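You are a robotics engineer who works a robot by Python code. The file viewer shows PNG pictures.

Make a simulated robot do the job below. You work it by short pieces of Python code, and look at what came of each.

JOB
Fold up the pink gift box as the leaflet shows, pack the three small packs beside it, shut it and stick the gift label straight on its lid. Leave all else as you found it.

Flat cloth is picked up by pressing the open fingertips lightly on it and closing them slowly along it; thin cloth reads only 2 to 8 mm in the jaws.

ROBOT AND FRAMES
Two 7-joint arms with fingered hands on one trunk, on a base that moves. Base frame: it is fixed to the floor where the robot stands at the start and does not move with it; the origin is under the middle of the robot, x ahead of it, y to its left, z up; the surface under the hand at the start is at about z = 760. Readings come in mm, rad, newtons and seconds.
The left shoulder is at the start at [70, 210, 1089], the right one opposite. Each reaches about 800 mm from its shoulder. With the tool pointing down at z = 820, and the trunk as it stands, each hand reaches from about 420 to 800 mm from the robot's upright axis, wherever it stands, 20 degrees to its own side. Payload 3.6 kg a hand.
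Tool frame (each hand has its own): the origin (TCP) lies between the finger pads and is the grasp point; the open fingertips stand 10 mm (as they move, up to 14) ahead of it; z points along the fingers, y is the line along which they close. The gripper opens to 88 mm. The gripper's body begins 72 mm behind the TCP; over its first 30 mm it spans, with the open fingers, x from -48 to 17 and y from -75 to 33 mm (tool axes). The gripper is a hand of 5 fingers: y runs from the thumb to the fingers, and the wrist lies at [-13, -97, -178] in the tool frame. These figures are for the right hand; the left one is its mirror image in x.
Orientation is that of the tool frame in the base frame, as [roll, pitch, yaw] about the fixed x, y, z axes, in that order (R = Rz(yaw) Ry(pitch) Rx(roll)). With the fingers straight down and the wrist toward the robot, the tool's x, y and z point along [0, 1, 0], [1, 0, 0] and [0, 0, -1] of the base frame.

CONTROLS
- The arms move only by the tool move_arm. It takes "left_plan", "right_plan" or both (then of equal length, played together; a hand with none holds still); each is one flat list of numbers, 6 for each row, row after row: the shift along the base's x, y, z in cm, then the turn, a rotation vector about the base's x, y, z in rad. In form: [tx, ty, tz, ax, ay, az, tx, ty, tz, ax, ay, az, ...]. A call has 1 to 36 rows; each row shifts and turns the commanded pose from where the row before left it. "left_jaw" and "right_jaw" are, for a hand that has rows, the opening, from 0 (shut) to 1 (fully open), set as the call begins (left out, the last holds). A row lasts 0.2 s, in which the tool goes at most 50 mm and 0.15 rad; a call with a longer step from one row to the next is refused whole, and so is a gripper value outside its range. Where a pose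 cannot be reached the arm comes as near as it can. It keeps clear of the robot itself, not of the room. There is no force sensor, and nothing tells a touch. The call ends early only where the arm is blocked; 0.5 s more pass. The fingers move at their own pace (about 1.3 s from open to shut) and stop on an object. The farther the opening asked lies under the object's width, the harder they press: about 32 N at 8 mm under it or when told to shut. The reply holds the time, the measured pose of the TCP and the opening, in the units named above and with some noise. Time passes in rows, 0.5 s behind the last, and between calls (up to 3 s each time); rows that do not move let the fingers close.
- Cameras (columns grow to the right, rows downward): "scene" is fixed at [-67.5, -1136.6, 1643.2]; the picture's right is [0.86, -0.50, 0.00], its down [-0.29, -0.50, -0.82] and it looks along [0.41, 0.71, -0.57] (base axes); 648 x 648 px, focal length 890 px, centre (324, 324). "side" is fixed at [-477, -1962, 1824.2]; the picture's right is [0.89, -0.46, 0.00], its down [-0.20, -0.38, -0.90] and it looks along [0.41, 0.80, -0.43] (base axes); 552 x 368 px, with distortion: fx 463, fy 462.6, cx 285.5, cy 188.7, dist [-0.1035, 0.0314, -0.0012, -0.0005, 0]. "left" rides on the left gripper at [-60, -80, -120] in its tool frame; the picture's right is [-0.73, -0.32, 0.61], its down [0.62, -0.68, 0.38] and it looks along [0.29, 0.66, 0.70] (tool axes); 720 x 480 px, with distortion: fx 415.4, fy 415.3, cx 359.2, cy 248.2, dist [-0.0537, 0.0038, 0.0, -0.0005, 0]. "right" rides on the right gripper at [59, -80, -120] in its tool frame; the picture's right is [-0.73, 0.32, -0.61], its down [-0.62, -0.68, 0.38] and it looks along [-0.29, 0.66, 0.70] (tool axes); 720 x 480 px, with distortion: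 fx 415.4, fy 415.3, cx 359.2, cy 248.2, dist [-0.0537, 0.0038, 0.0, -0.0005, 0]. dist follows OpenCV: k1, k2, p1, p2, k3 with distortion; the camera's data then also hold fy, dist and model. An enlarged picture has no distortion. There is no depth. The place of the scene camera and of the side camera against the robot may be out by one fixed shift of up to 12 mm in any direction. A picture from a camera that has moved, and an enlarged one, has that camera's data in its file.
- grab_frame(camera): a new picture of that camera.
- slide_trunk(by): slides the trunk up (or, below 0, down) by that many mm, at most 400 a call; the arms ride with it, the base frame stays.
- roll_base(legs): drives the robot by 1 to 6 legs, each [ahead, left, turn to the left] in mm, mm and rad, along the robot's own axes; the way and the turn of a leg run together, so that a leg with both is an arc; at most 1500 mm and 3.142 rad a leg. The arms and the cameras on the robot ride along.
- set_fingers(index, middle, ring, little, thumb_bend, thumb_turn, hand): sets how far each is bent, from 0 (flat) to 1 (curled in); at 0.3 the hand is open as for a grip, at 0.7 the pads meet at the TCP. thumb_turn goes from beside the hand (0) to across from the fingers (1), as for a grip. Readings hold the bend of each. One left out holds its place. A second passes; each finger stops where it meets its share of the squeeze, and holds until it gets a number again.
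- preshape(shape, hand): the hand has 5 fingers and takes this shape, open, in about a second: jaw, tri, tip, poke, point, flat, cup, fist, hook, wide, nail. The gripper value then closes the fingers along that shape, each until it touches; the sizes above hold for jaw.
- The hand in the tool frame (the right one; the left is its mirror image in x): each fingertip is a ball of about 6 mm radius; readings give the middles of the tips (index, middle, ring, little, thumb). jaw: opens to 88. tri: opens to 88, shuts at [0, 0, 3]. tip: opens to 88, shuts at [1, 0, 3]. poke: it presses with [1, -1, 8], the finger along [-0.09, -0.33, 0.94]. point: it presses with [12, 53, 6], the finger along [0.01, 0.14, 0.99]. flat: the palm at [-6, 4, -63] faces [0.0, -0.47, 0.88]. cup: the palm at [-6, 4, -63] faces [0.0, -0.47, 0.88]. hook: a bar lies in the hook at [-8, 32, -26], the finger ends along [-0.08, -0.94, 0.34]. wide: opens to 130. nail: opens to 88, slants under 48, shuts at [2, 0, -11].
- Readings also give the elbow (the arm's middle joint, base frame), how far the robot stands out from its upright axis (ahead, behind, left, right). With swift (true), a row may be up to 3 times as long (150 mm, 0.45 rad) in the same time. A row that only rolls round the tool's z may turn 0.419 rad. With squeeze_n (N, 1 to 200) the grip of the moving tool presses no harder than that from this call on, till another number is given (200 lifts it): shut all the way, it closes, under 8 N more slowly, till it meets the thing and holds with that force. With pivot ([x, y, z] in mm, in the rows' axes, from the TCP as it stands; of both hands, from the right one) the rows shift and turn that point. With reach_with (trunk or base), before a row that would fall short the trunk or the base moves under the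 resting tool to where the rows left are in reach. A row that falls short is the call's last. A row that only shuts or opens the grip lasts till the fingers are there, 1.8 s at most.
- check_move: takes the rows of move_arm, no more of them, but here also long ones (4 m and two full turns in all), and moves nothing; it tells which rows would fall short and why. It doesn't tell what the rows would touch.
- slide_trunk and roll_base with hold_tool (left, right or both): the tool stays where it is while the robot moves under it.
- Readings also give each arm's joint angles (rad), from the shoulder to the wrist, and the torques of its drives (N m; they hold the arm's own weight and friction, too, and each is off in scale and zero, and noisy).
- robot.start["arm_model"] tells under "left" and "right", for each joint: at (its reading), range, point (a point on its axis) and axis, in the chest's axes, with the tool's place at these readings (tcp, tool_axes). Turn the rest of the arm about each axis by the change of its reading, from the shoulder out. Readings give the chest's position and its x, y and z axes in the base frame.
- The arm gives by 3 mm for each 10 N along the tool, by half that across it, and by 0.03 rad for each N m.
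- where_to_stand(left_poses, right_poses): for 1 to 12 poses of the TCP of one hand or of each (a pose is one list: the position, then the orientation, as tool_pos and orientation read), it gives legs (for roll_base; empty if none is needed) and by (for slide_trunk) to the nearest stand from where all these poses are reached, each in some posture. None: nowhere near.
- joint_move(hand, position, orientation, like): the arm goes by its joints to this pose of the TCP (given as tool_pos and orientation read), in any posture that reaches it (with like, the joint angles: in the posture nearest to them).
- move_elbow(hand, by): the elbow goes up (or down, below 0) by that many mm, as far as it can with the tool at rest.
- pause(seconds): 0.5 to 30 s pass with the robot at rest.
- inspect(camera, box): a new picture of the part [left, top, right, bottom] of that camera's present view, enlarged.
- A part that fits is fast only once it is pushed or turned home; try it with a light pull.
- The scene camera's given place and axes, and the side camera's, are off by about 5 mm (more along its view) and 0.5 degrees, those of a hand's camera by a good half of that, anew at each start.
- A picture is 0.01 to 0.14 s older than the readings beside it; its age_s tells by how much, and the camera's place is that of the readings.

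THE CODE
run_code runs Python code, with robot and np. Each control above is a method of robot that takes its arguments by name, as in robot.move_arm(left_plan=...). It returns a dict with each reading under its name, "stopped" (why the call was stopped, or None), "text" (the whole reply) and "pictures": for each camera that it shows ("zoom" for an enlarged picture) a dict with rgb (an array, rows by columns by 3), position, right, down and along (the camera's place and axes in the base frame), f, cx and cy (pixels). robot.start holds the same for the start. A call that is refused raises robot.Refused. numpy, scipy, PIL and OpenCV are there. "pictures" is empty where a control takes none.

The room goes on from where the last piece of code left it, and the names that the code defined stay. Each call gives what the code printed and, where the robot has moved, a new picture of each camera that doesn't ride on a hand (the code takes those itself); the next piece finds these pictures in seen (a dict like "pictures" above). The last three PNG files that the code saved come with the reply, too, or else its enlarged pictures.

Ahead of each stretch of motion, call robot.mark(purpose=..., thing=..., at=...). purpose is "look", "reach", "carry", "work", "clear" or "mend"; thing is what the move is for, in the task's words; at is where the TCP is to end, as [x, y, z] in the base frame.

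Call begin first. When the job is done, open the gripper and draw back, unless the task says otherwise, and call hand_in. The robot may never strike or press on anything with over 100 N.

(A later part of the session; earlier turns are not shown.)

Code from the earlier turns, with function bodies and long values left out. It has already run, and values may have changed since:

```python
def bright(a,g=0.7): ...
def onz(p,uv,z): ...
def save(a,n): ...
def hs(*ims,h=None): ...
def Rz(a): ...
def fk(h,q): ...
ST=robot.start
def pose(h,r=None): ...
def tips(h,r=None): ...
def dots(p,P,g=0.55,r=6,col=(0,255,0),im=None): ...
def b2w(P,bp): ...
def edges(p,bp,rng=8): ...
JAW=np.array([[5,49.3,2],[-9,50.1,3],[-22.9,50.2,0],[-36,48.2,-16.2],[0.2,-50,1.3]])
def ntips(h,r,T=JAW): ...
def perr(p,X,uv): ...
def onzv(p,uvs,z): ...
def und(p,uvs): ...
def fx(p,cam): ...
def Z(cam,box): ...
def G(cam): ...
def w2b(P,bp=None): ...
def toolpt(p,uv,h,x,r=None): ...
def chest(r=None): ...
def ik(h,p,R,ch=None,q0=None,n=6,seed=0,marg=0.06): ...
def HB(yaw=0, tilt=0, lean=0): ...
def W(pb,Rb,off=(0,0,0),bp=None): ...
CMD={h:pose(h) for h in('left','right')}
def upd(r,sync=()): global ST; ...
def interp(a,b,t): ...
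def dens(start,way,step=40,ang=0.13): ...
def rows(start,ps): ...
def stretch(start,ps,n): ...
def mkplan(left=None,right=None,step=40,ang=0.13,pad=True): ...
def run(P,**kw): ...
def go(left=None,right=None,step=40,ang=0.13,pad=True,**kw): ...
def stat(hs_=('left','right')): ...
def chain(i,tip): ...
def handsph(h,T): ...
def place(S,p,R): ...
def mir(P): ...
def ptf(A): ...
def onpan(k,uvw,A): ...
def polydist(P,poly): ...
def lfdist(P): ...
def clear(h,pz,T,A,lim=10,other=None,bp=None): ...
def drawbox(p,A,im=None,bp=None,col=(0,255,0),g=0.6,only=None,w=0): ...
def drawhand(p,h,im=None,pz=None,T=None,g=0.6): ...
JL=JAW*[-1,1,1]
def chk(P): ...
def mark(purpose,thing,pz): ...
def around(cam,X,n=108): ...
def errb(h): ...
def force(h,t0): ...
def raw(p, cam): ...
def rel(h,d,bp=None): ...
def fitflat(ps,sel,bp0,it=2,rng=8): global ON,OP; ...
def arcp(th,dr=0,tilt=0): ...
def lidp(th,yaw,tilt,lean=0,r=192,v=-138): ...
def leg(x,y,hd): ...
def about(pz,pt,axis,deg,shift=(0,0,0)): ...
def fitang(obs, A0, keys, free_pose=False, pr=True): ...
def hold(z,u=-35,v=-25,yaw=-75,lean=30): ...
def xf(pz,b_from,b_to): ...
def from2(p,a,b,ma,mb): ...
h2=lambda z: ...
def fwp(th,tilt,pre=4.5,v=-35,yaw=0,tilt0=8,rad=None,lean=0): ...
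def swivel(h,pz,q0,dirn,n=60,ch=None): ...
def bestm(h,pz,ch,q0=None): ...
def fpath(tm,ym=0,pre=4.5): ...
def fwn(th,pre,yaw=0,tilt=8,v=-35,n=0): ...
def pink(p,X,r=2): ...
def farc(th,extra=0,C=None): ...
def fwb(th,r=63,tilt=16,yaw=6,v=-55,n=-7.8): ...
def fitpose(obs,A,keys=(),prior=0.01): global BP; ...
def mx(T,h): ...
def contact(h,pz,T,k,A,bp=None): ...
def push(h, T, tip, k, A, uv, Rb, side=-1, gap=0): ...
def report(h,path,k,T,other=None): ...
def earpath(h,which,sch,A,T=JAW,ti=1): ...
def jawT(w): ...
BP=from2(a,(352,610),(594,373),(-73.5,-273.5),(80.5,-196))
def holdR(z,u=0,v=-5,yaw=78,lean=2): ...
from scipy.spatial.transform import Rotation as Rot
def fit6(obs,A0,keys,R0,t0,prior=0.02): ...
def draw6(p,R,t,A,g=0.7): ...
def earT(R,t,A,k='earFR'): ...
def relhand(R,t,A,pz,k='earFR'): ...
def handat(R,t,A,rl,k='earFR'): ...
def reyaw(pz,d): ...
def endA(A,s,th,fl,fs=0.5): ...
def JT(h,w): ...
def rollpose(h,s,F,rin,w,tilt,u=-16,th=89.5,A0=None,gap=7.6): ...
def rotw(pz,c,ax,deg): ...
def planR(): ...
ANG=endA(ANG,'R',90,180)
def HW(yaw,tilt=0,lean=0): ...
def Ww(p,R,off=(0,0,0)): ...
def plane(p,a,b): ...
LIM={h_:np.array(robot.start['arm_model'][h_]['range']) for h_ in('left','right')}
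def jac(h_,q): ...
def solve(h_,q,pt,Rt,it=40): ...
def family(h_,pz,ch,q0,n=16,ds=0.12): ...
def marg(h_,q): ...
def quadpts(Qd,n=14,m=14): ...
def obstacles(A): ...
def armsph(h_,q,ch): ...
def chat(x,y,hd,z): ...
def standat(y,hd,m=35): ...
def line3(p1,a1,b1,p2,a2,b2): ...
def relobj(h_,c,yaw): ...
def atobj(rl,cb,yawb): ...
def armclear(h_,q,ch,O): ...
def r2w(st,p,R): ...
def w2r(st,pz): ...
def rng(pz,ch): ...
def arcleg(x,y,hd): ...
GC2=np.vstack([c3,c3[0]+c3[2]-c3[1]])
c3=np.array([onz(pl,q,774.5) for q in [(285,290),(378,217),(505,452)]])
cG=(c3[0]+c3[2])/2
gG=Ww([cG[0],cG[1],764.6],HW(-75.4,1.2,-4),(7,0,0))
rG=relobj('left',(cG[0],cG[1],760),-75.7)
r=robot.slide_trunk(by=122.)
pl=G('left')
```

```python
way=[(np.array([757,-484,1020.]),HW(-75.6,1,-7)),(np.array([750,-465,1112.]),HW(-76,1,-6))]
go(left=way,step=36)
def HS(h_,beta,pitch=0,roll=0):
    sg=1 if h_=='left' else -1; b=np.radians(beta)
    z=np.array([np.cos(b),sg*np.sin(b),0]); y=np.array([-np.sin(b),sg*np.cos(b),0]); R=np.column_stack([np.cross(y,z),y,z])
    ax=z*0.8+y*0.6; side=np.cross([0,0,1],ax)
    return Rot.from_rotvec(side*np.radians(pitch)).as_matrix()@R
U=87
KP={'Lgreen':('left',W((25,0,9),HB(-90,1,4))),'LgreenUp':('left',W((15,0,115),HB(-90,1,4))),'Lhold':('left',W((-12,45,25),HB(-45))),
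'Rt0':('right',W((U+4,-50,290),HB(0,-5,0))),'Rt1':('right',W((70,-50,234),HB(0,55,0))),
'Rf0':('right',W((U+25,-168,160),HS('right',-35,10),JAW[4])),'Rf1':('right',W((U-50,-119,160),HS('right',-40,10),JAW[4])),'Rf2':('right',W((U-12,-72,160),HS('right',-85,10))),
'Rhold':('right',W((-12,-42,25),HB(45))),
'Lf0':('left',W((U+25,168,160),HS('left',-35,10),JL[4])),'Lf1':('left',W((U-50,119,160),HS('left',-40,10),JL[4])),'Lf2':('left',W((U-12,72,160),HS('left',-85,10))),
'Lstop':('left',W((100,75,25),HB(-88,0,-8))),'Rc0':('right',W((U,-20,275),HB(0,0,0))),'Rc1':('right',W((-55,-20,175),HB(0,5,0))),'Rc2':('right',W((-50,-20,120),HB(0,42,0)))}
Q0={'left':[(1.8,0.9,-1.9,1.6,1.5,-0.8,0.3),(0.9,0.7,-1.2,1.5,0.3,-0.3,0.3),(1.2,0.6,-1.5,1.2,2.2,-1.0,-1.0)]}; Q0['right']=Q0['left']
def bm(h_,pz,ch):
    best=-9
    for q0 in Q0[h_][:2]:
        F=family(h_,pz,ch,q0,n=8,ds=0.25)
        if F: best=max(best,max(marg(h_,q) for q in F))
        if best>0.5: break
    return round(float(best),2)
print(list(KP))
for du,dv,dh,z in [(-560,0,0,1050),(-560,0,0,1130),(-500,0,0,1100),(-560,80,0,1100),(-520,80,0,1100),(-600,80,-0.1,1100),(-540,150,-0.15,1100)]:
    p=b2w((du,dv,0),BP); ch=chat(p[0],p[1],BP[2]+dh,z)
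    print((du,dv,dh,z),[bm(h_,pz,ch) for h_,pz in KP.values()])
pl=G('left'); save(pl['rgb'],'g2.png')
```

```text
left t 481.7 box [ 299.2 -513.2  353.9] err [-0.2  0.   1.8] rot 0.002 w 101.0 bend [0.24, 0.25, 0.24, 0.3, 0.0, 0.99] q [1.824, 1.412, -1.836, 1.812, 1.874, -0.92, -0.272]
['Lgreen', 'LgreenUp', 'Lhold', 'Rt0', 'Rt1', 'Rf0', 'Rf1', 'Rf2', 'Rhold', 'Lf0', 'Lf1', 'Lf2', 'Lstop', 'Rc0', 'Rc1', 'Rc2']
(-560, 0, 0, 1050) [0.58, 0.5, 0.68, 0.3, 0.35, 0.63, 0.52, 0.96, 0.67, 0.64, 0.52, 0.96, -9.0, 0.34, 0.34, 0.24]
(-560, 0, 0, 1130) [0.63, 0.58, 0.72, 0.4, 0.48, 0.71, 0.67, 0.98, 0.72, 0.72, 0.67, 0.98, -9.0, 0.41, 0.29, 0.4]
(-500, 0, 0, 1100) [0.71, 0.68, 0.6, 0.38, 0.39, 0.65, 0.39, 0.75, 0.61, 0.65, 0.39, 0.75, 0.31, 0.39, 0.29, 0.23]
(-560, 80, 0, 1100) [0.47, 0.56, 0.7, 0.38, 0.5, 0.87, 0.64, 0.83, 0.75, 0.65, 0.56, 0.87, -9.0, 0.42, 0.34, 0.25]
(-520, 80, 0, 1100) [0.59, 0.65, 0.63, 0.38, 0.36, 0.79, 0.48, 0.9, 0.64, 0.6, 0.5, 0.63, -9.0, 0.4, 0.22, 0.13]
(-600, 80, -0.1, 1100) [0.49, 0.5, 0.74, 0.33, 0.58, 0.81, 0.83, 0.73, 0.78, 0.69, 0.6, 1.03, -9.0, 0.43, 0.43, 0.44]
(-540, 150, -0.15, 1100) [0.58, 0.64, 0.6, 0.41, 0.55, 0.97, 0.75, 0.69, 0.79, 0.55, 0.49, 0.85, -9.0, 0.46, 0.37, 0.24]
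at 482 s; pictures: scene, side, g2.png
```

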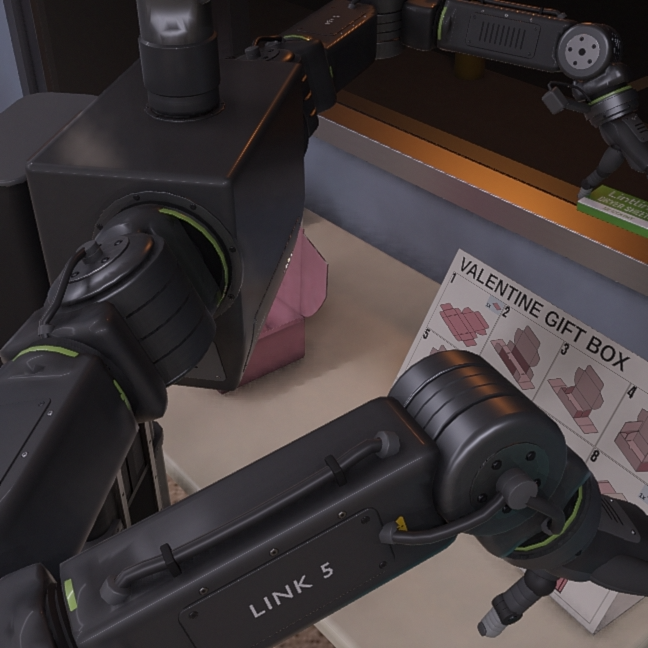

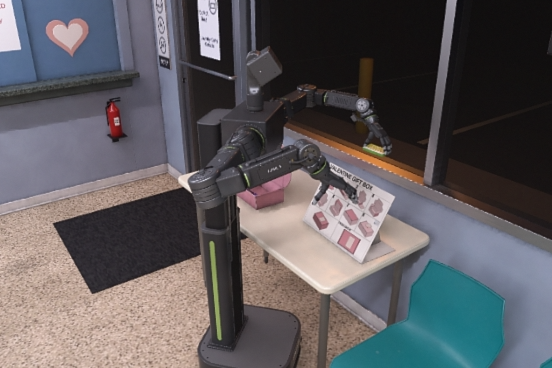

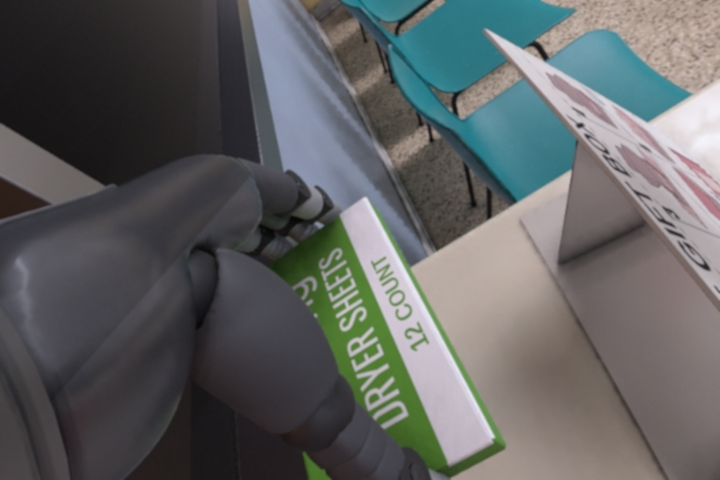

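```python
p=b2w((-508,25,0),BP); LS=(float(p[0]),float(p[1]),float(BP[2]-0.02)); print(LS,leg(*LS))
r=robot.roll_base(legs=[leg(*LS)]); upd(r,sync=('left','right')); print(r['stopped'],ST['robot x, y, heading'],ST['left_grip_width'])
r=robot.slide_trunk(by=-150.); upd(r,sync=('left','right')); print(r['stopped'],chest()[0],ST['left_grip_width']); stat()
pl=G('left'); pr=G('right'); save(hs(drawbox(pl,ANG),drawbox(pr,ANG)),'g2.png')
zb=around('scene',b2w((20,0,100),BP),260); save(drawbox(zb,ANG),'g1.png')
```

```text
(-119.27345243742565, -33.76346408979497, 0.10747006574802788) [-380.4, 276.5, 0.8265]
None [-120.6, -31.7, 0.109] 100.6
None [-114.8  -31.3 1133.9] 101.3
left t 487.6 box [ -9.1 359.1 201.8] err [0. 0. 0.] rot 0.0 w 101.3 bend [0.24, 0.25, 0.24, 0.3, 0.0, 0.98] q [1.841, 1.414, -1.861, 1.813, 1.878, -0.915, -0.278]
right t 487.6 box [-112.5 -309.8  266. ] err [0. 0. 0.] rot 0.0 w 106.0 bend [0.19, 0.22, 0.2, 0.13, 0.0, 1.0] q [1.967, 1.677, -1.674, 2.262, 1.618, -1.183, 0.178]
at 488 s; pictures: scene, side, g2.png, g1.png
```

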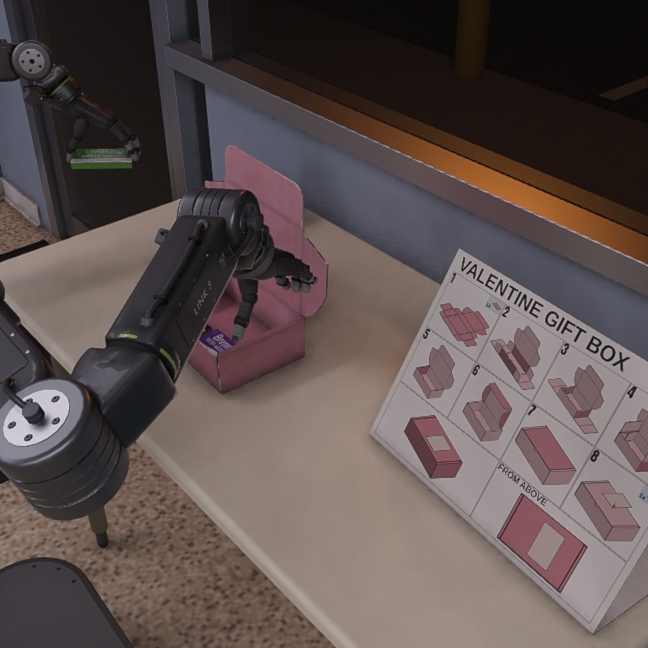

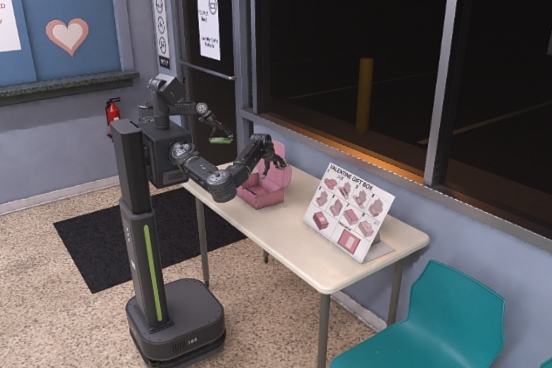

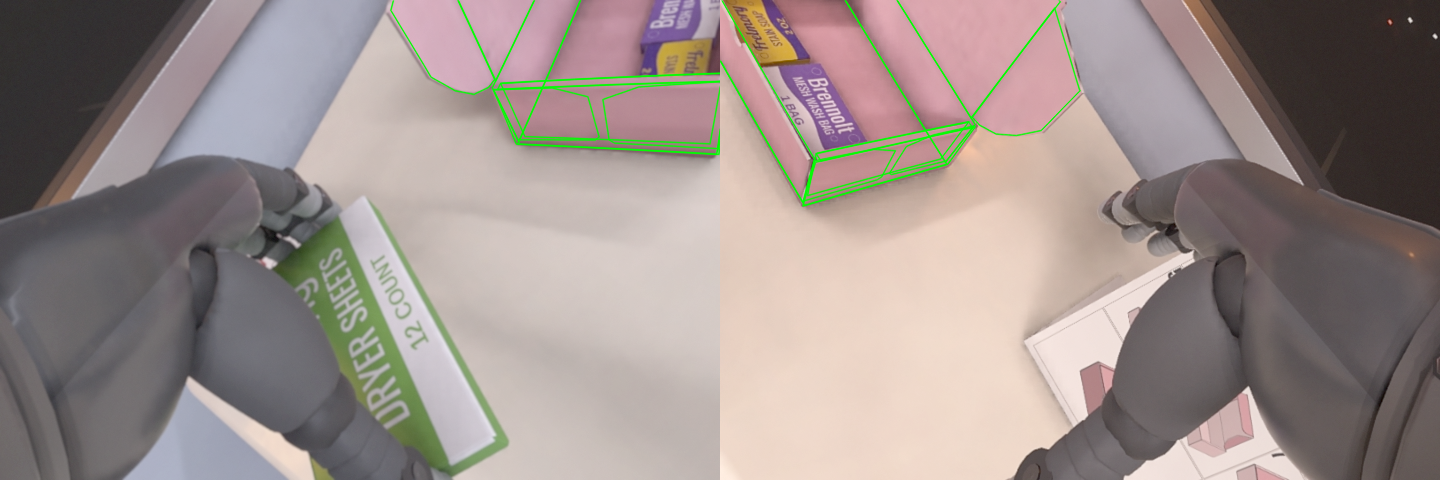

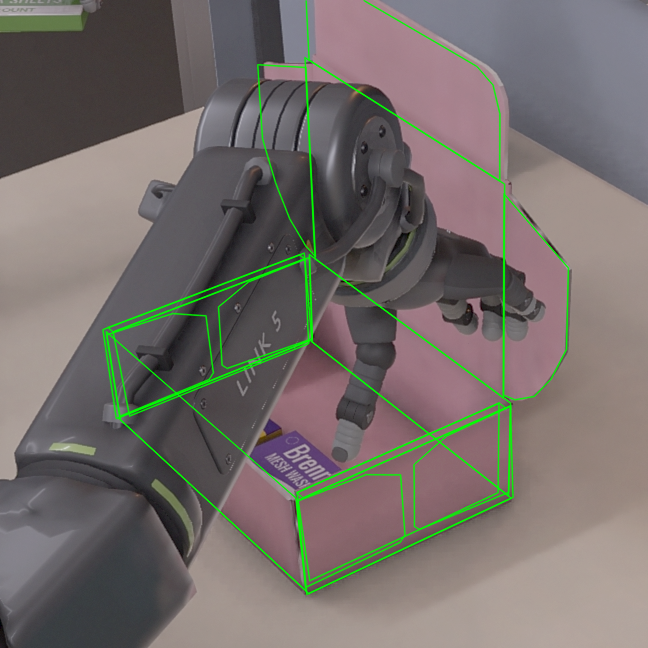

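```python
print([np.round(w2b(onz(pr,q,776.5))[:2],1).tolist() for q in [(92,63),(143,135),(58,67),(88,57)]])
def atobj2(rl,cb,yawb,tv=0):
    Ro=Rot.from_euler('z',BP[2]).as_matrix()@Rot.from_euler('y',tv,degrees=True).as_matrix()@Rot.from_euler('z',yawb,degrees=True).as_matrix(); return (b2w(cb,BP)+Ro@rl[0],Ro@rl[1])
fin=atobj2(rG,(32,0,6.2),-88.5,-5.5); print(np.round(w2b(fin[0]),1),np.round(w2b(fin[0]+fin[1]@np.array([13,-97,-178]))))
lway=[atobj2(rG,(-8,200,150),-62,-3),atobj2(rG,(12,40,112),-86,-5.5),atobj2(rG,(29,3,80),-88.5,-5.5),atobj2(rG,(32,0,20),-88.5,-5.5)+(25,),fin+(7,)]
p,R=pose('left'); TL=(tips('left')-p)@R
q=np.array(ST['left_joint angles']); ch=chest(); OB=obstacles(ANG)
for pz in dens(CMD['left'],lway,step=45):
    q,ok=solve('left',q,ch[1].T@(pz[0]-ch[0]),ch[1].T@pz[1]); r_,J0=armclear('left',q,ch,OB)
    print(np.round(w2b(pz[0])),r_['box'],{k:v for k,v in clear('left',pz,TL,ANG,lim=10).items() if k!='table'})
P=mkplan(left=lway,step=44); print(len(P['left']),chk(P))
```

```text
[[-8.3, 14.8], [-1.2, -74.4], [-41.0, 13.0], [-8.7, 22.3]]
[24.6 -0.2 10.6] [ 30. 101. 187.]
[-10. 318. 190.] (193, 'cuff') {}
[-12. 278. 178.] (157, 'cuff') {}
[-13. 237. 167.] (124, 'cuff') {}
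[-14. 197. 155.] (96, 'cuff') {}
[-10. 157. 145.] (71, 'cuff') {}
[ -5. 118. 136.] (57, 'cuff') {}
[ -0.  79. 126.] (48, 'cuff') {}
[  5.  39. 116.] (39, 'cuff') {}
[ 13.  21. 100.] (25, 'wrist') {}
[22.  3. 84.] (12, 'wrist') {'tuck': ('wrist', 9.1)}
[23.  2. 64.] (11, 'wrist') {'lid': ('wrist', 8.0), 'tuck': ('wrist', 7.4), 'flapL': ('wrist', 10.0)}
[24.  1. 44.] (9, 'wrist') {'lid': ('wrist', 5.7), 'tuck': ('wrist', 6.7), 'flapL': ('wrist', 6.4)}
[25. -0. 24.] (7, 'wrist') {'lid': ('wrist', 4.0), 'flapL': ('wrist', 4.9)}
[25. -0. 17.] (7, 'wrist') {'lid': ('wrist', 3.8), 'flapL': ('wrist', 4.7)}
[25. -0. 11.] (7, 'wrist') {'base': ('mid2', 3.3), 'lid': ('wrist', 3.5), 'flapL': ('wrist', 4.4)}
every row is in reach
15 True
at 488 s; pictures: scene, side
```

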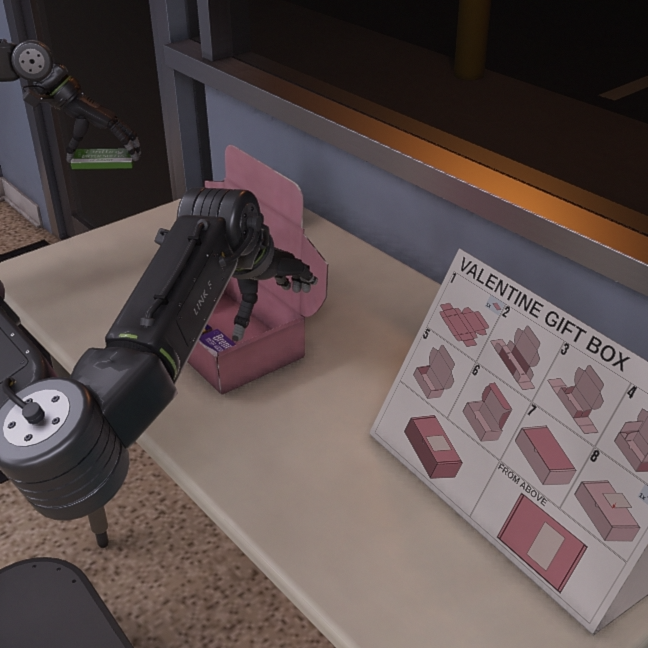

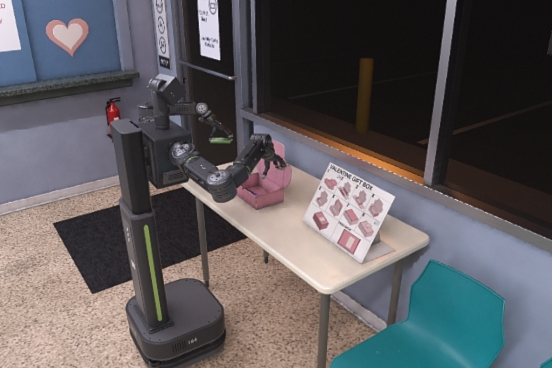

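```python
fin=atobj2(rG,(29.5,0,5.8),-87.5,-5)
lway=[atobj2(rG,(-8,200,150),-62,-3),atobj2(rG,(10,40,112),-85,-5),atobj2(rG,(26,3,80),-87.5,-5),atobj2(rG,(29.5,0,22),-87.5,-5)+(25,),fin+(6,)]
mark('carry','green pack',fin)
go(left=lway,step=44)
pl=G('left'); pr=G('right'); save(hs(drawbox(pl,ANG),drawbox(pr,ANG)),'g2.png')
```

```text
left t 491.2 box [23.4  1.  11.7] err [1.3 1.4 1.4] rot 0.002 w 101.7 bend [0.24, 0.25, 0.24, 0.3, 0.0, 0.99] q [1.316, 0.374, -1.78, 1.304, 1.906, -0.67, -0.833]
at 491 s; pictures: scene, side, g2.png
```

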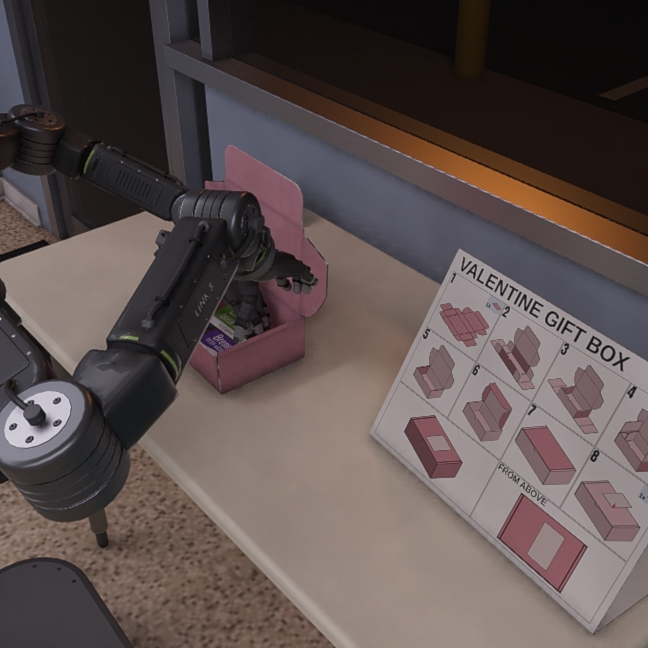

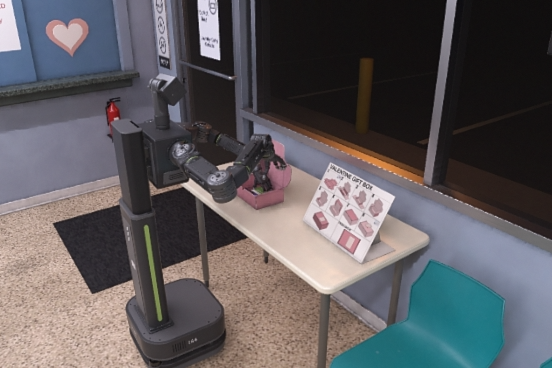

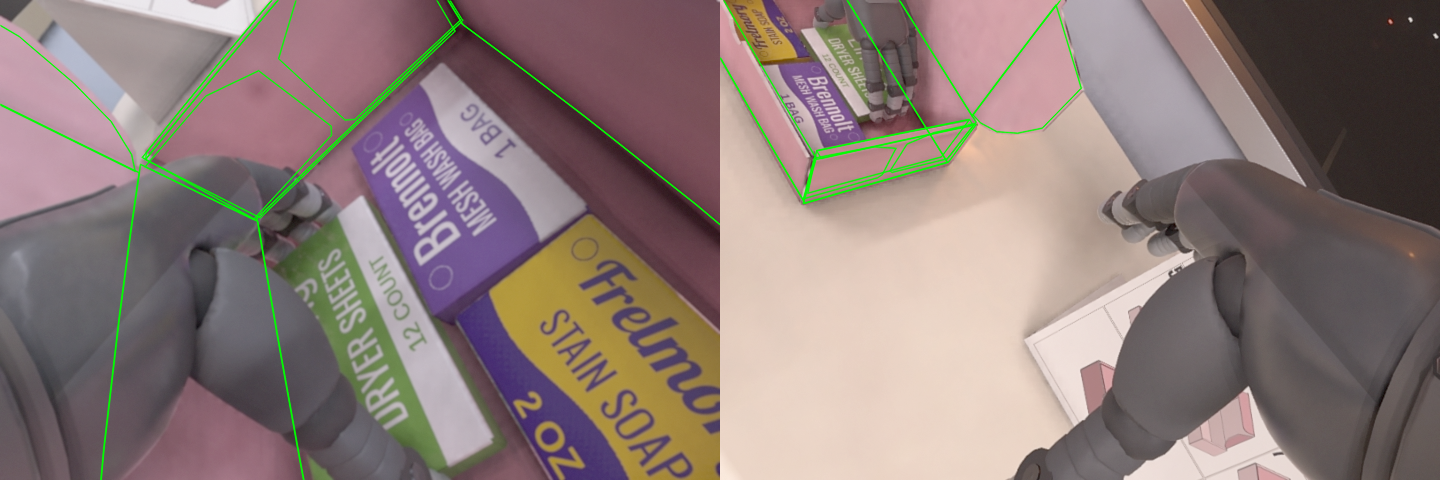

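```python
print('purple',[np.round(w2b(onz(pl,q,776.3))[:2],1).tolist() for q in [(443,63),(588,211),(437,314),(352,146)]],'yellow',[np.round(w2b(onz(pl,q,778.8))[:2],1).tolist() for q in [(588,213),(458,320)]])
mark('clear','green pack',W((20,5,40),HB(-86)))
r=robot.move_arm(left_plan=[0]*6,left_jaw=0.93); upd(r); stat(('left',))
p0=w2b(CMD['left'][0])
go(left=[W((p0[0]-2,p0[1],32),HB(-87,0,1)),W((2,22,48),HB(-68,0,1))],step=25)
r=robot.preshape(shape='jaw',hand='left'); upd(r)
r=robot.preshape(shape='jaw',hand='right'); upd(r)
pl=G('left'); pr=G('right'); save(hs(drawbox(pl,ANG),drawbox(pr,ANG)),'g2.png')
zt=around('scene',b2w((90,-20,270),BP),180); save(drawbox(zt,ANG),'g1.png'); stat()
```

```text
purple [[-57.3, -84.8], [-56.0, 14.8], [-3.5, 13.8], [-3.0, -86.1]] yellow [[-55.3, 16.7], [-9.4, 20.9]]
left t 493.0 box [24.3 -0.  11.9] err [2.2 0.3 1.6] rot 0.002 w 122.1 bend [0.17, 0.19, 0.16, 0.08, 0.0, 1.0] q [1.314, 0.372, -1.78, 1.3, 1.906, -0.672, -0.836]
left t 494.4 box [ 3.8 22.9 50.7] err [1.8 0.9 2.7] rot 0.002 w 122.1 bend [0.17, 0.19, 0.16, 0.06, 0.0, 1.0] q [1.583, 0.476, -2.047, 1.662, 1.468, -0.452, 0.068]
left t 496.2 box [ 3.6 22.9 50.8] err [1.6 0.9 2.8] rot 0.002 w 85.5 bend [0.31, 0.3, 0.3, 0.33, 0.29, 0.97] q [1.583, 0.476, -2.047, 1.662, 1.471, -0.454, 0.063]
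right t 496.2 box [-111.9 -309.9  266.5] err [ 0.6 -0.1  0.5] rot 0.004 w 86.9 bend [0.31, 0.3, 0.3, 0.28, 0.28, 0.97] q [2.004, 1.677, -1.7, 2.264, 1.62, -1.194, 0.178]
at 496 s; pictures: scene, side, g2.png, g1.png
```

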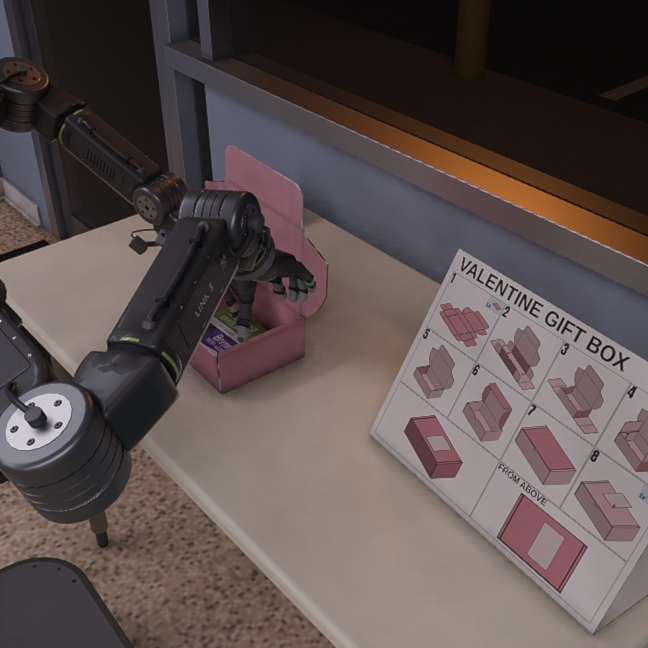

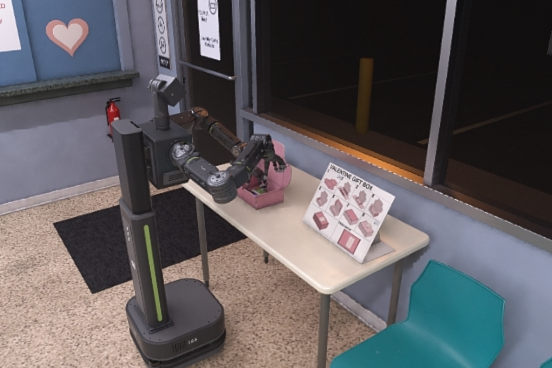

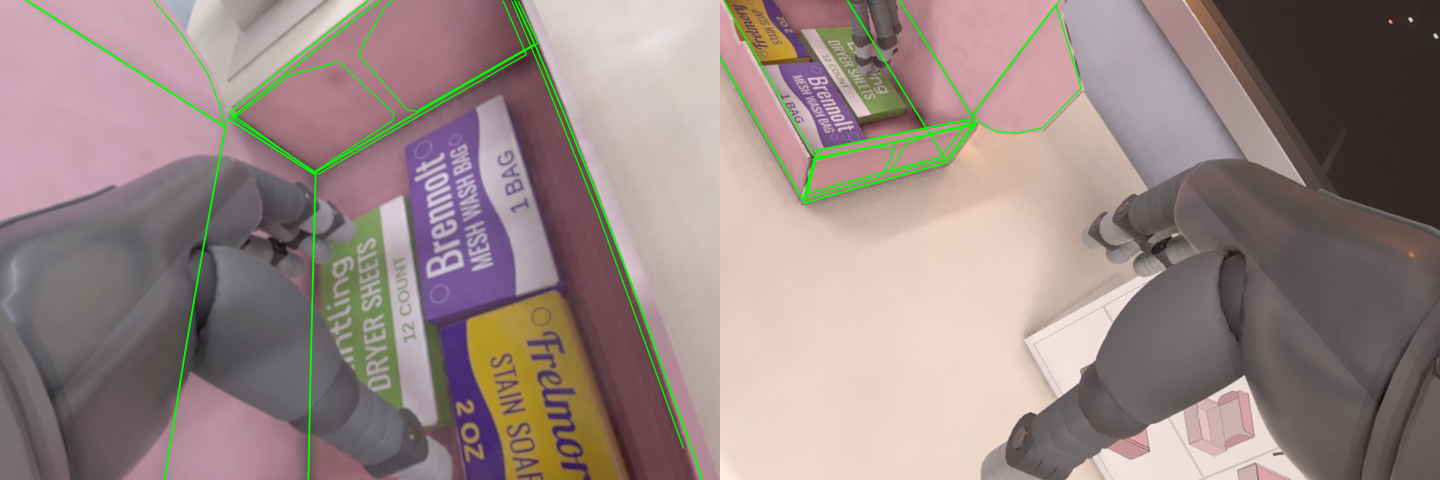

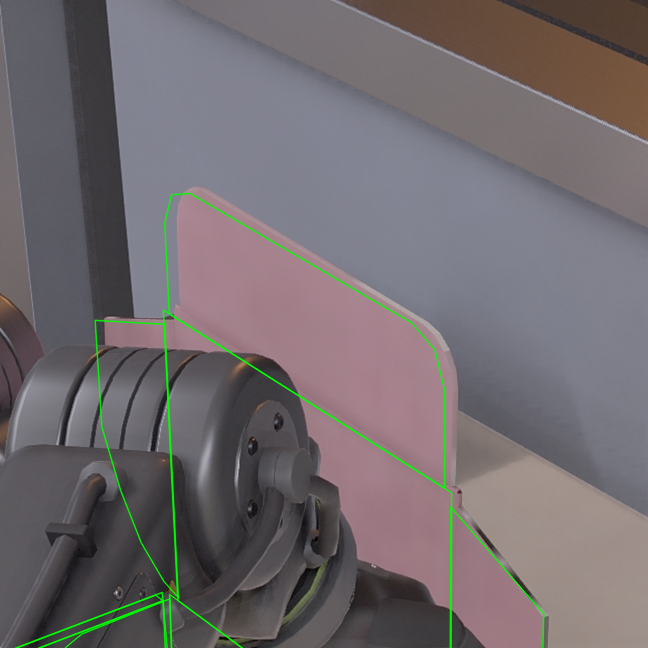

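```python
ANG.update({'lid':0,'tuck':-1})
pt=onpan('tuck',(307+55,-48,0),ANG); print(pt)
hL=W((-10,44,15.5),HB(-45,0,2)); print(np.round([w2b(hL[0]+hL[1]@t) for t in JL]))
lway=[W((-8,40,42),HB(-48,0,2)),W((-10,44,30),HB(-45,0,2))+(12,),hL+(6,)]
rway=[W((10,-150,325),HB(8,-2,0)),W((pt[0]-6,-54,326),HB(0,-2,0)),W(pt+np.array([0,0,4]),HB(0,-2,0))+(20,)]
P=mkplan(left=lway,right=rway,step=44); print(len(P['left']))
if chk(P):
    mark('reach','tuck of the lid',rway[-1][:2]); run(P,right_jaw=0.5,left_jaw=1.0,squeeze_n=32)
pl=G('left'); pr=G('right'); save(hs(drawbox(pl,ANG),drawbox(pr,ANG)),'g2.png')
zt=around('scene',b2w((90,-20,230),BP),230); save(drawbox(zt,ANG),'g1.png')
```

```text
[ 94.769 -48.    283.954]
[[ 21.   6.  13.]
 [ 32.  15.  13.]
 [ 42.  25.  16.]
 [ 49.  35.  33.]
 [-45.  79.  14.]]
10
every row is in reach
left t 499.8 box [-9.6 44.8 24.8] err [0.4 0.8 9.3] rot 0.014 w 79.5 bend [0.31, 0.3, 0.3, 0.33, 0.35, 0.98] q [1.435, 0.564, -1.955, 1.827, 0.733, -0.689, 0.93]
right t 499.8 box [ 95.2 -48.9 288.2] err [ 0.4 -0.9  0.2] rot 0.002 w 43.3 bend [0.5, 0.5, 0.5, 0.49, 0.5, 1.0] q [2.033, 0.429, -1.92, 1.545, 1.44, -1.148, 1.152]
at 502 s; pictures: scene, side, g2.png, g1.png
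```

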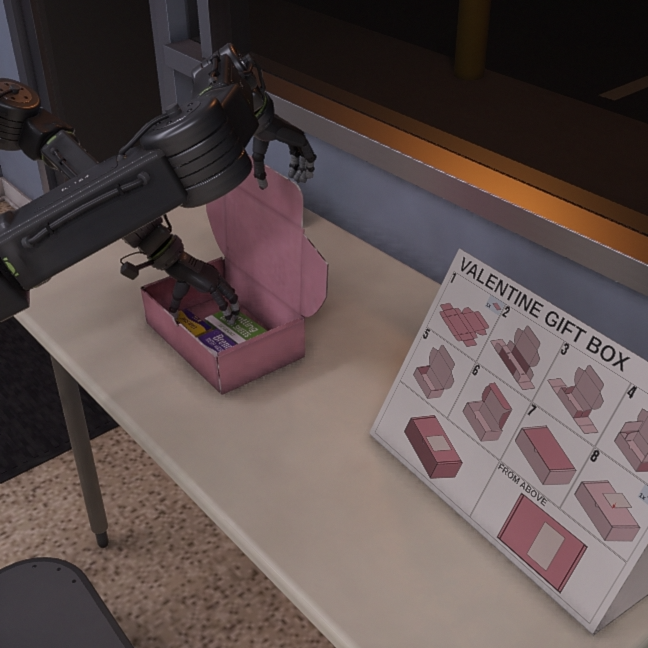

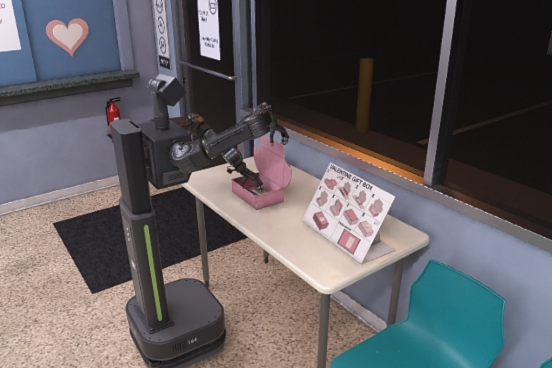

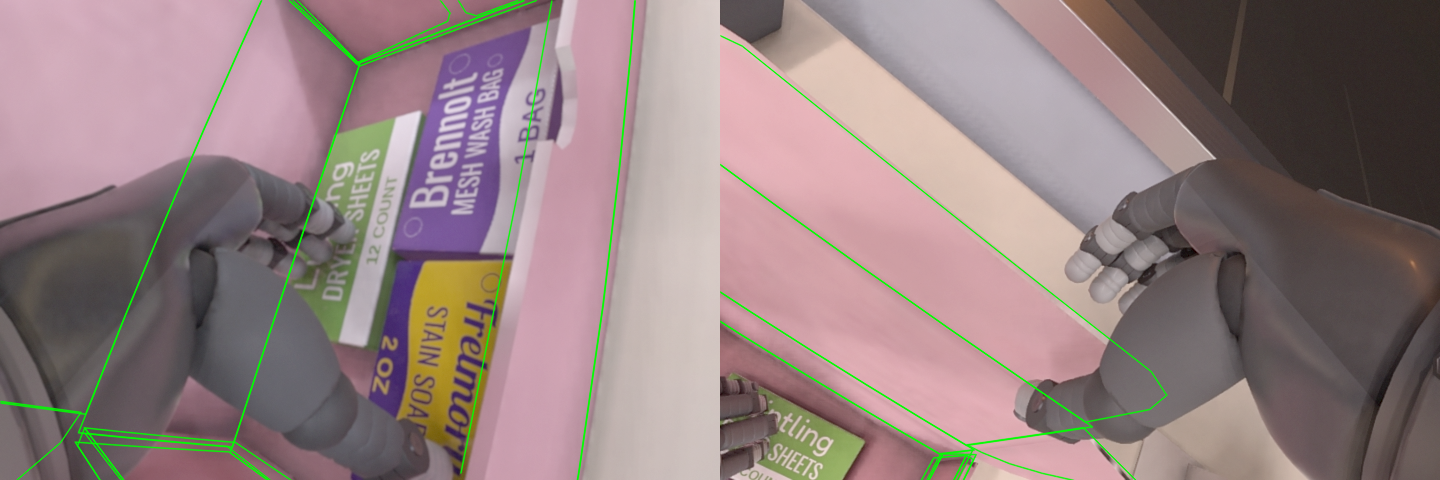

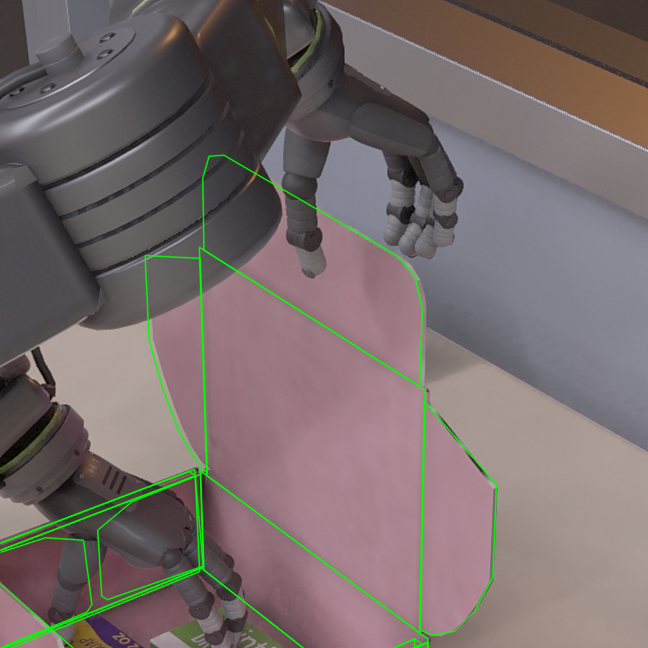

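```python
def lidA(A,th,**kw):
    B=dict(A); B['lid']=90-A['back']+th; B.update(kw); return B
go(right=[W(onpan('tuck',(307+52,-48,0),ANG),HB(0,-2,0),(0,0,3))],right_jaw=0,squeeze_n=32)
TS=[(4,1,14),(13,1,26),(26,-2,34),(41,-6,41),(56,-10,47),(71,-13,53),(85,-15,58),(97,-15,63)]
tw=[]
for b,th,tl in TS:
    A=lidA(ANG,th,tuck=b); pz=W(onpan('tuck',(307+52,-48,0),A),HB(0,tl,0),(0,0,3)); tw.append(pz+(14,))
    print(b,np.round(w2b(pz[0])),{k:v for k,v in clear('right',pz,jawT(2),A,lim=12,other=('left',pose('left'),JL)).items()})
P=mkplan(right=tw); print(len(P['right']),chk(P))
```

```text
right t 504.7 box [ 95.4 -47.9 284.1] err [0.7 0.1 0.1] rot 0.002 w 25.7 bend [0.59, 0.6, 0.59, 0.57, 0.57, 1.0] q [2.028, 0.428, -1.922, 1.548, 1.433, -1.145, 1.161]
4 [ 75. -48. 284.] {'tuck': ('ring2', -0.9)}
13 [ 66. -48. 282.] {'tuck': ('lit2', -1.3)}
26 [ 65. -48. 279.] {'tuck': ('ring2', -1.0)}
41 [ 67. -48. 273.] {'tuck': ('ring2', -0.7)}
56 [ 70. -48. 265.] {'tuck': ('ring2', -0.4)}
71 [ 71. -48. 255.] {'tuck': ('idx2', -0.5)}
85 [ 72. -48. 243.] {'tuck': ('idx2', -0.6)}
97 [ 69. -48. 233.] {'tuck': ('th2', -2.2)}
right hand would fall short: row 10, 11, 12 (row 10: joint 3, 6 at its end (1 is at the shoulder); short by 7.0 mm and 0.07 rad; another posture of the arm reaches the last pose; with reach_with the robot looks for a place from which the rows are in reach)
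12 False
at 505 s; pictures: scene, side
```

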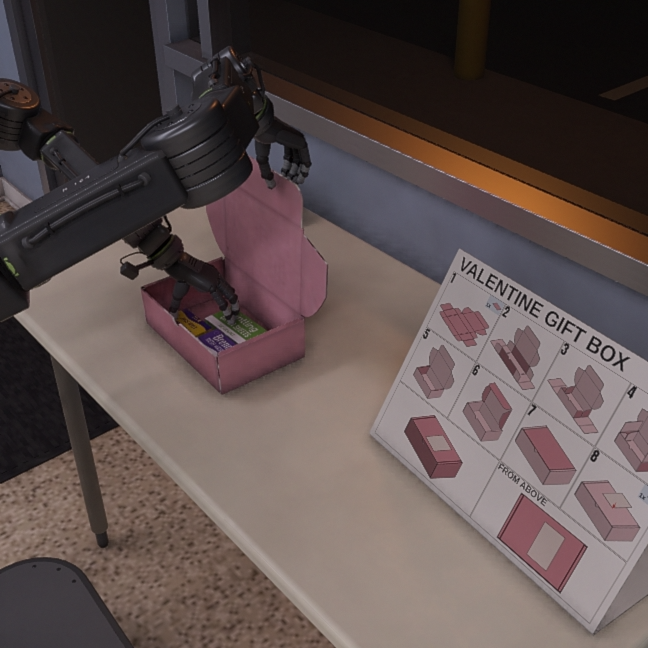

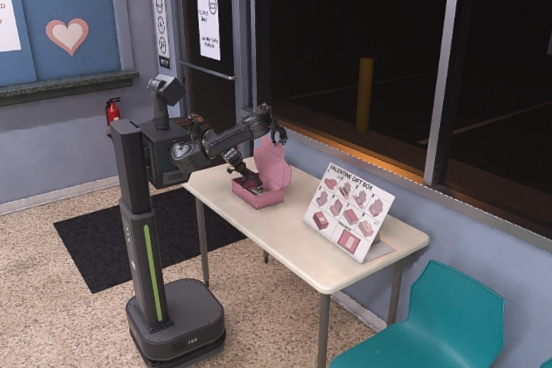

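```python
ch=chest(); q=np.array(ST['right_joint angles']); print(ST['right_elbow'])
for (b,th,tl),pz in zip(TS,tw):
    q,ok=solve('right',q,ch[1].T@(pz[0]-ch[0]),ch[1].T@pz[1]); F=family('right',pz[:2],ch,q,n=22,ds=0.2)
    print(b,np.round(q,2),round(marg('right',q),2),[(int((ch[0]+ch[1]@fk('right',x)[2][3])[2]),round(float(marg('right',x)),2)) for x in F[::4]])
```

```text
[252.2, -308.1, 1251.1]
4 [ 2.1   0.5  -2.02  1.87  1.03 -1.1   1.56] 0.31 [(1367, -1.19), (1373, -0.6), (1377, -0.43), (1382, -0.36), (1375, -0.1), (1309, 0.31), (1213, 0.15), (1112, -0.13), (1018, -0.35), (955, -0.44), (947, -0.36), (999, -0.41)]
13 [ 2.1   0.52 -2.07  2.04  0.7  -1.19  1.82] 0.22 [(1249, -1.79), (1318, -1.23), (1358, -0.61), (1382, -0.33), (1374, -0.09), (1307, 0.27), (1206, 0.1), (1101, -0.11), (1000, -0.25), (925, -0.28), (911, -0.16), (971, -0.44)]
26 [ 2.06  0.52 -2.11  2.1   0.49 -1.28  1.95] 0.13 [(1182, -1.82), (1252, -1.4), (1323, -0.8), (1369, -0.36), (1367, -0.11), (1299, 0.24), (1196, 0.04), (1089, -0.1), (985, -0.16), (906, -0.13), (890, 0.02), (955, -0.44)]
41 [ 2.01  0.5  -2.15  2.13  0.3  -1.37  2.04] 0.04 [(1152, -1.7), (1201, -1.41), (1285, -0.88), (1350, -0.39), (1355, -0.14), (1287, 0.11), (1183, -0.02), (1075, -0.08), (971, -0.07), (890, 0.02), (873, 0.09), (936, -0.4)]
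56 [ 1.96  0.48 -2.19  2.13  0.14 -1.46  2.11] -0.04 [(1135, -1.75), (1172, -1.33), (1252, -0.89), (1329, -0.43), (1338, -0.17), (1273, -0.0), (1169, -0.07), (1063, -0.06), (960, 0.02), (878, 0.17), (860, 0.14), (914, -0.32)]
71 [ 1.9   0.45 -2.24  2.11 -0.01 -1.55  2.16] -0.14 [(1120, -1.9), (1153, -1.31), (1224, -0.86), (1304, -0.47), (1317, -0.2), (1255, -0.13), (1154, -0.13), (1050, -0.04), (950, 0.1), (870, 0.31), (847, 0.21), (887, -0.2)]
85 [ 1.84  0.41 -2.28  2.09 -0.13 -1.63  2.21] -0.22 [(1107, -1.99), (1140, -1.41), (1205, -0.86), (1281, -0.5), (1294, -0.23), (1236, -0.23), (1140, -0.18), (1038, -0.04), (942, 0.16), (864, 0.43), (839, 0.27), (866, -0.08)]
97 [ 1.79  0.38 -2.33  2.05 -0.24 -1.72  2.25] -0.31 [(1095, -2.05), (1129, -1.47), (1189, -0.91), (1259, -0.53), (1269, -0.3), (1217, -0.34), (1127, -0.24), (1028, -0.06), (935, 0.19), (860, 0.46), (833, 0.32), (850, 0.03)]
at 505 s; pictures: none, as the robot has not moved
```

```python
import inspect as _i
ps=G('scene'); pr=G('right'); pl=G('left')
from PIL import Image
Image.fromarray(ps['rgb']).save('g1.png'); Image.fromarray(pr['rgb']).save('g2.png'); Image.fromarray(pl['rgb']).save('g3.png')
print(ST.keys())
```

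```text
dict_keys(['stopped', 'text', 't', 'left_tool_pos', 'left_orientation', 'left_grip_width', 'left_shape', 'left_bend', 'left_fingertips', 'left_joint angles', 'left_joint torques', 'left_elbow', 'right_tool_pos', 'right_orientation', 'right_grip_width', 'right_shape', 'right_bend', 'right_fingertips', 'right_joint angles', 'right_joint torques', 'right_elbow', "right joints allow a turn about the tool's z of", 'trunk travel left (down, up)', 'robot x, y, heading', 'stands out', 'chest position', 'chest axes', 'pictures'])
at 508 s; pictures: g1.png, g2.png, g3.png
```

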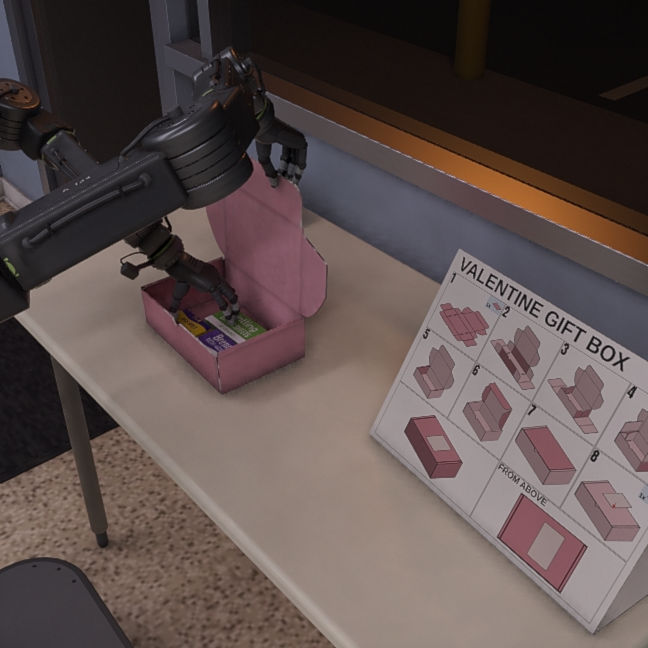

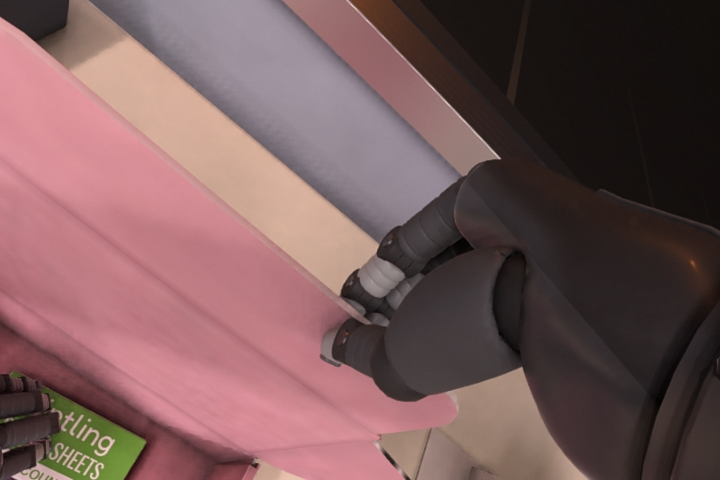

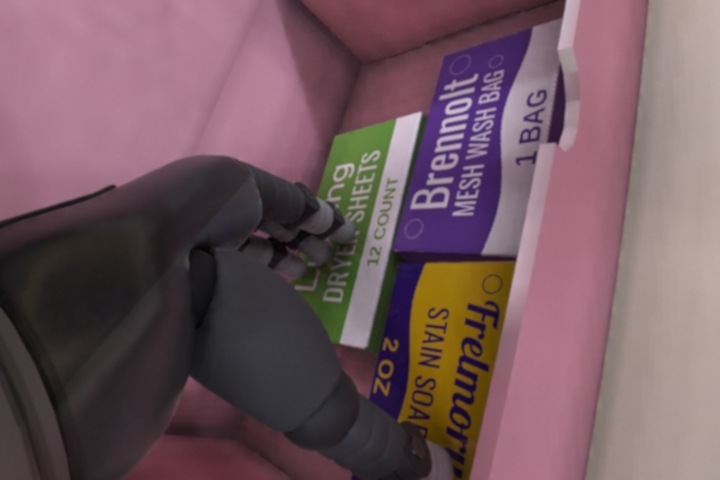

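```python
print(LIM); print(Q0); stat(); print(chest()); print(ST['right_elbow'],ST['left_elbow'],ST['trunk travel left (down, up)'])
```

```text
{'left': array([[-1.152,  2.967],
       [-0.401,  2.566],
       [-2.566,  2.566],
       [ 0.035,  2.513],
       [-2.862,  2.862],
       [-1.414,  1.414],
       [-3.002,  3.002]]), 'right': array([[-1.152,  2.967],
       [-0.401,  2.566],
       [-2.566,  2.566],
       [ 0.035,  2.513],
       [-2.862,  2.862],
       [-1.414,  1.414],
       [-3.002,  3.002]])}
{'left': [(1.8, 0.9, -1.9, 1.6, 1.5, -0.8, 0.3), (0.9, 0.7, -1.2, 1.5, 0.3, -0.3, 0.3), (1.2, 0.6, -1.5, 1.2, 2.2, -1.0, -1.0)], 'right': [(1.8, 0.9, -1.9, 1.6, 1.5, -0.8, 0.3), (0.9, 0.7, -1.2, 1.5, 0.3, -0.3, 0.3), (1.2, 0.6, -1.5, 1.2, 2.2, -1.0, -1.0)]}
left t 504.7 box [-9.4 44.4 25.1] err [0.6 0.4 9.6] rot 0.013 w 78.2 bend [0.31, 0.3, 0.3, 0.31, 0.38, 0.97] q [1.436, 0.562, -1.955, 1.826, 0.738, -0.689, 0.929]
right t 504.7 box [ 95.4 -47.9 284.1] err [0.7 0.1 0.1] rot 0.002 w 25.7 bend [0.59, 0.6, 0.59, 0.57, 0.57, 1.0] q [2.028, 0.428, -1.922, 1.548, 1.433, -1.145, 1.161]
(array([-115.2,  -30.7, 1131.2]), array([[ 0.994, -0.111,  0.001],
       [ 0.111,  0.994,  0.001],
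       [-0.001, -0.   ,  1.   ]]))
[252.2, -308.1, 1251.1] [180.1, 353.3, 1084.4] [-667.0, 273.0]
at 508 s; pictures: none, as the robot has not moved
```

```python
def tuckarc(TS):
    out=[]
    for b,th,tl,ro in TS:
        Rb=HB(0,tl,0)@Rot.from_euler('y',np.radians(ro)).as_matrix()
        out.append(W(onpan('tuck',(359,-48,0),lidA(ANG,th,tuck=b)),Rb,(0,0,3)))
    return out
import io,contextlib
def chks(P):
    a={h+'_plan':rows(CMD[h],v[:36]) for h,v in P.items()}; t=robot.check_move(**a)['text']
    return '\n'.join(l for l in t.split('\n') if 'fingertips' not in l)
for name,TS_ in {
 'recl':[(4,0,12,0),(13,-3,22,0),(26,-9,29,0),(41,-16,34,0),(56,-22,39,0),(71,-27,43,0),(85,-31,46,0),(97,-33,48,0)],
 'ro+':[(4,1,14,0),(13,1,26,3),(26,-2,34,6),(41,-6,41,10),(56,-11,47,14),(71,-16,52,18),(85,-20,56,20),(97,-22,59,22)],
 'ro-':[(4,1,14,0),(13,1,26,-3),(26,-2,34,-6),(41,-6,41,-10),(56,-11,47,-14),(71,-16,52,-18),(85,-20,56,-20),(97,-22,59,-22)],
 }.items():
    tw_=tuckarc(TS_); P=mkplan(right=tw_,step=14,ang=0.1); print(name,len(P['right'])); print(chks(P)[:700]); print(w2b(tw_[-1][0]).round(0),(Rz(-BP[2])@tw_[-1][1][:,2]).round(2))
```

```text
recl 12
every row is in reach
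[118. -48. 229.] [ 0.74 -0.   -0.67]
ro+ 16
every row is in reach
[ 88. -49. 233.] [ 0.79  0.37 -0.48]
ro- 16
right hand would fall short: row 13, 14, 15, 16 (row 13: joint 3, 6 at its end (1 is at the shoulder); short by 7.0 mm and 0.07 rad; another posture of the arm reaches the last pose; with reach_with the robot looks for a place from which the rows are in reach)
[ 88. -47. 233.] [ 0.79 -0.37 -0.48]
at 511 s; pictures: scene, side
```

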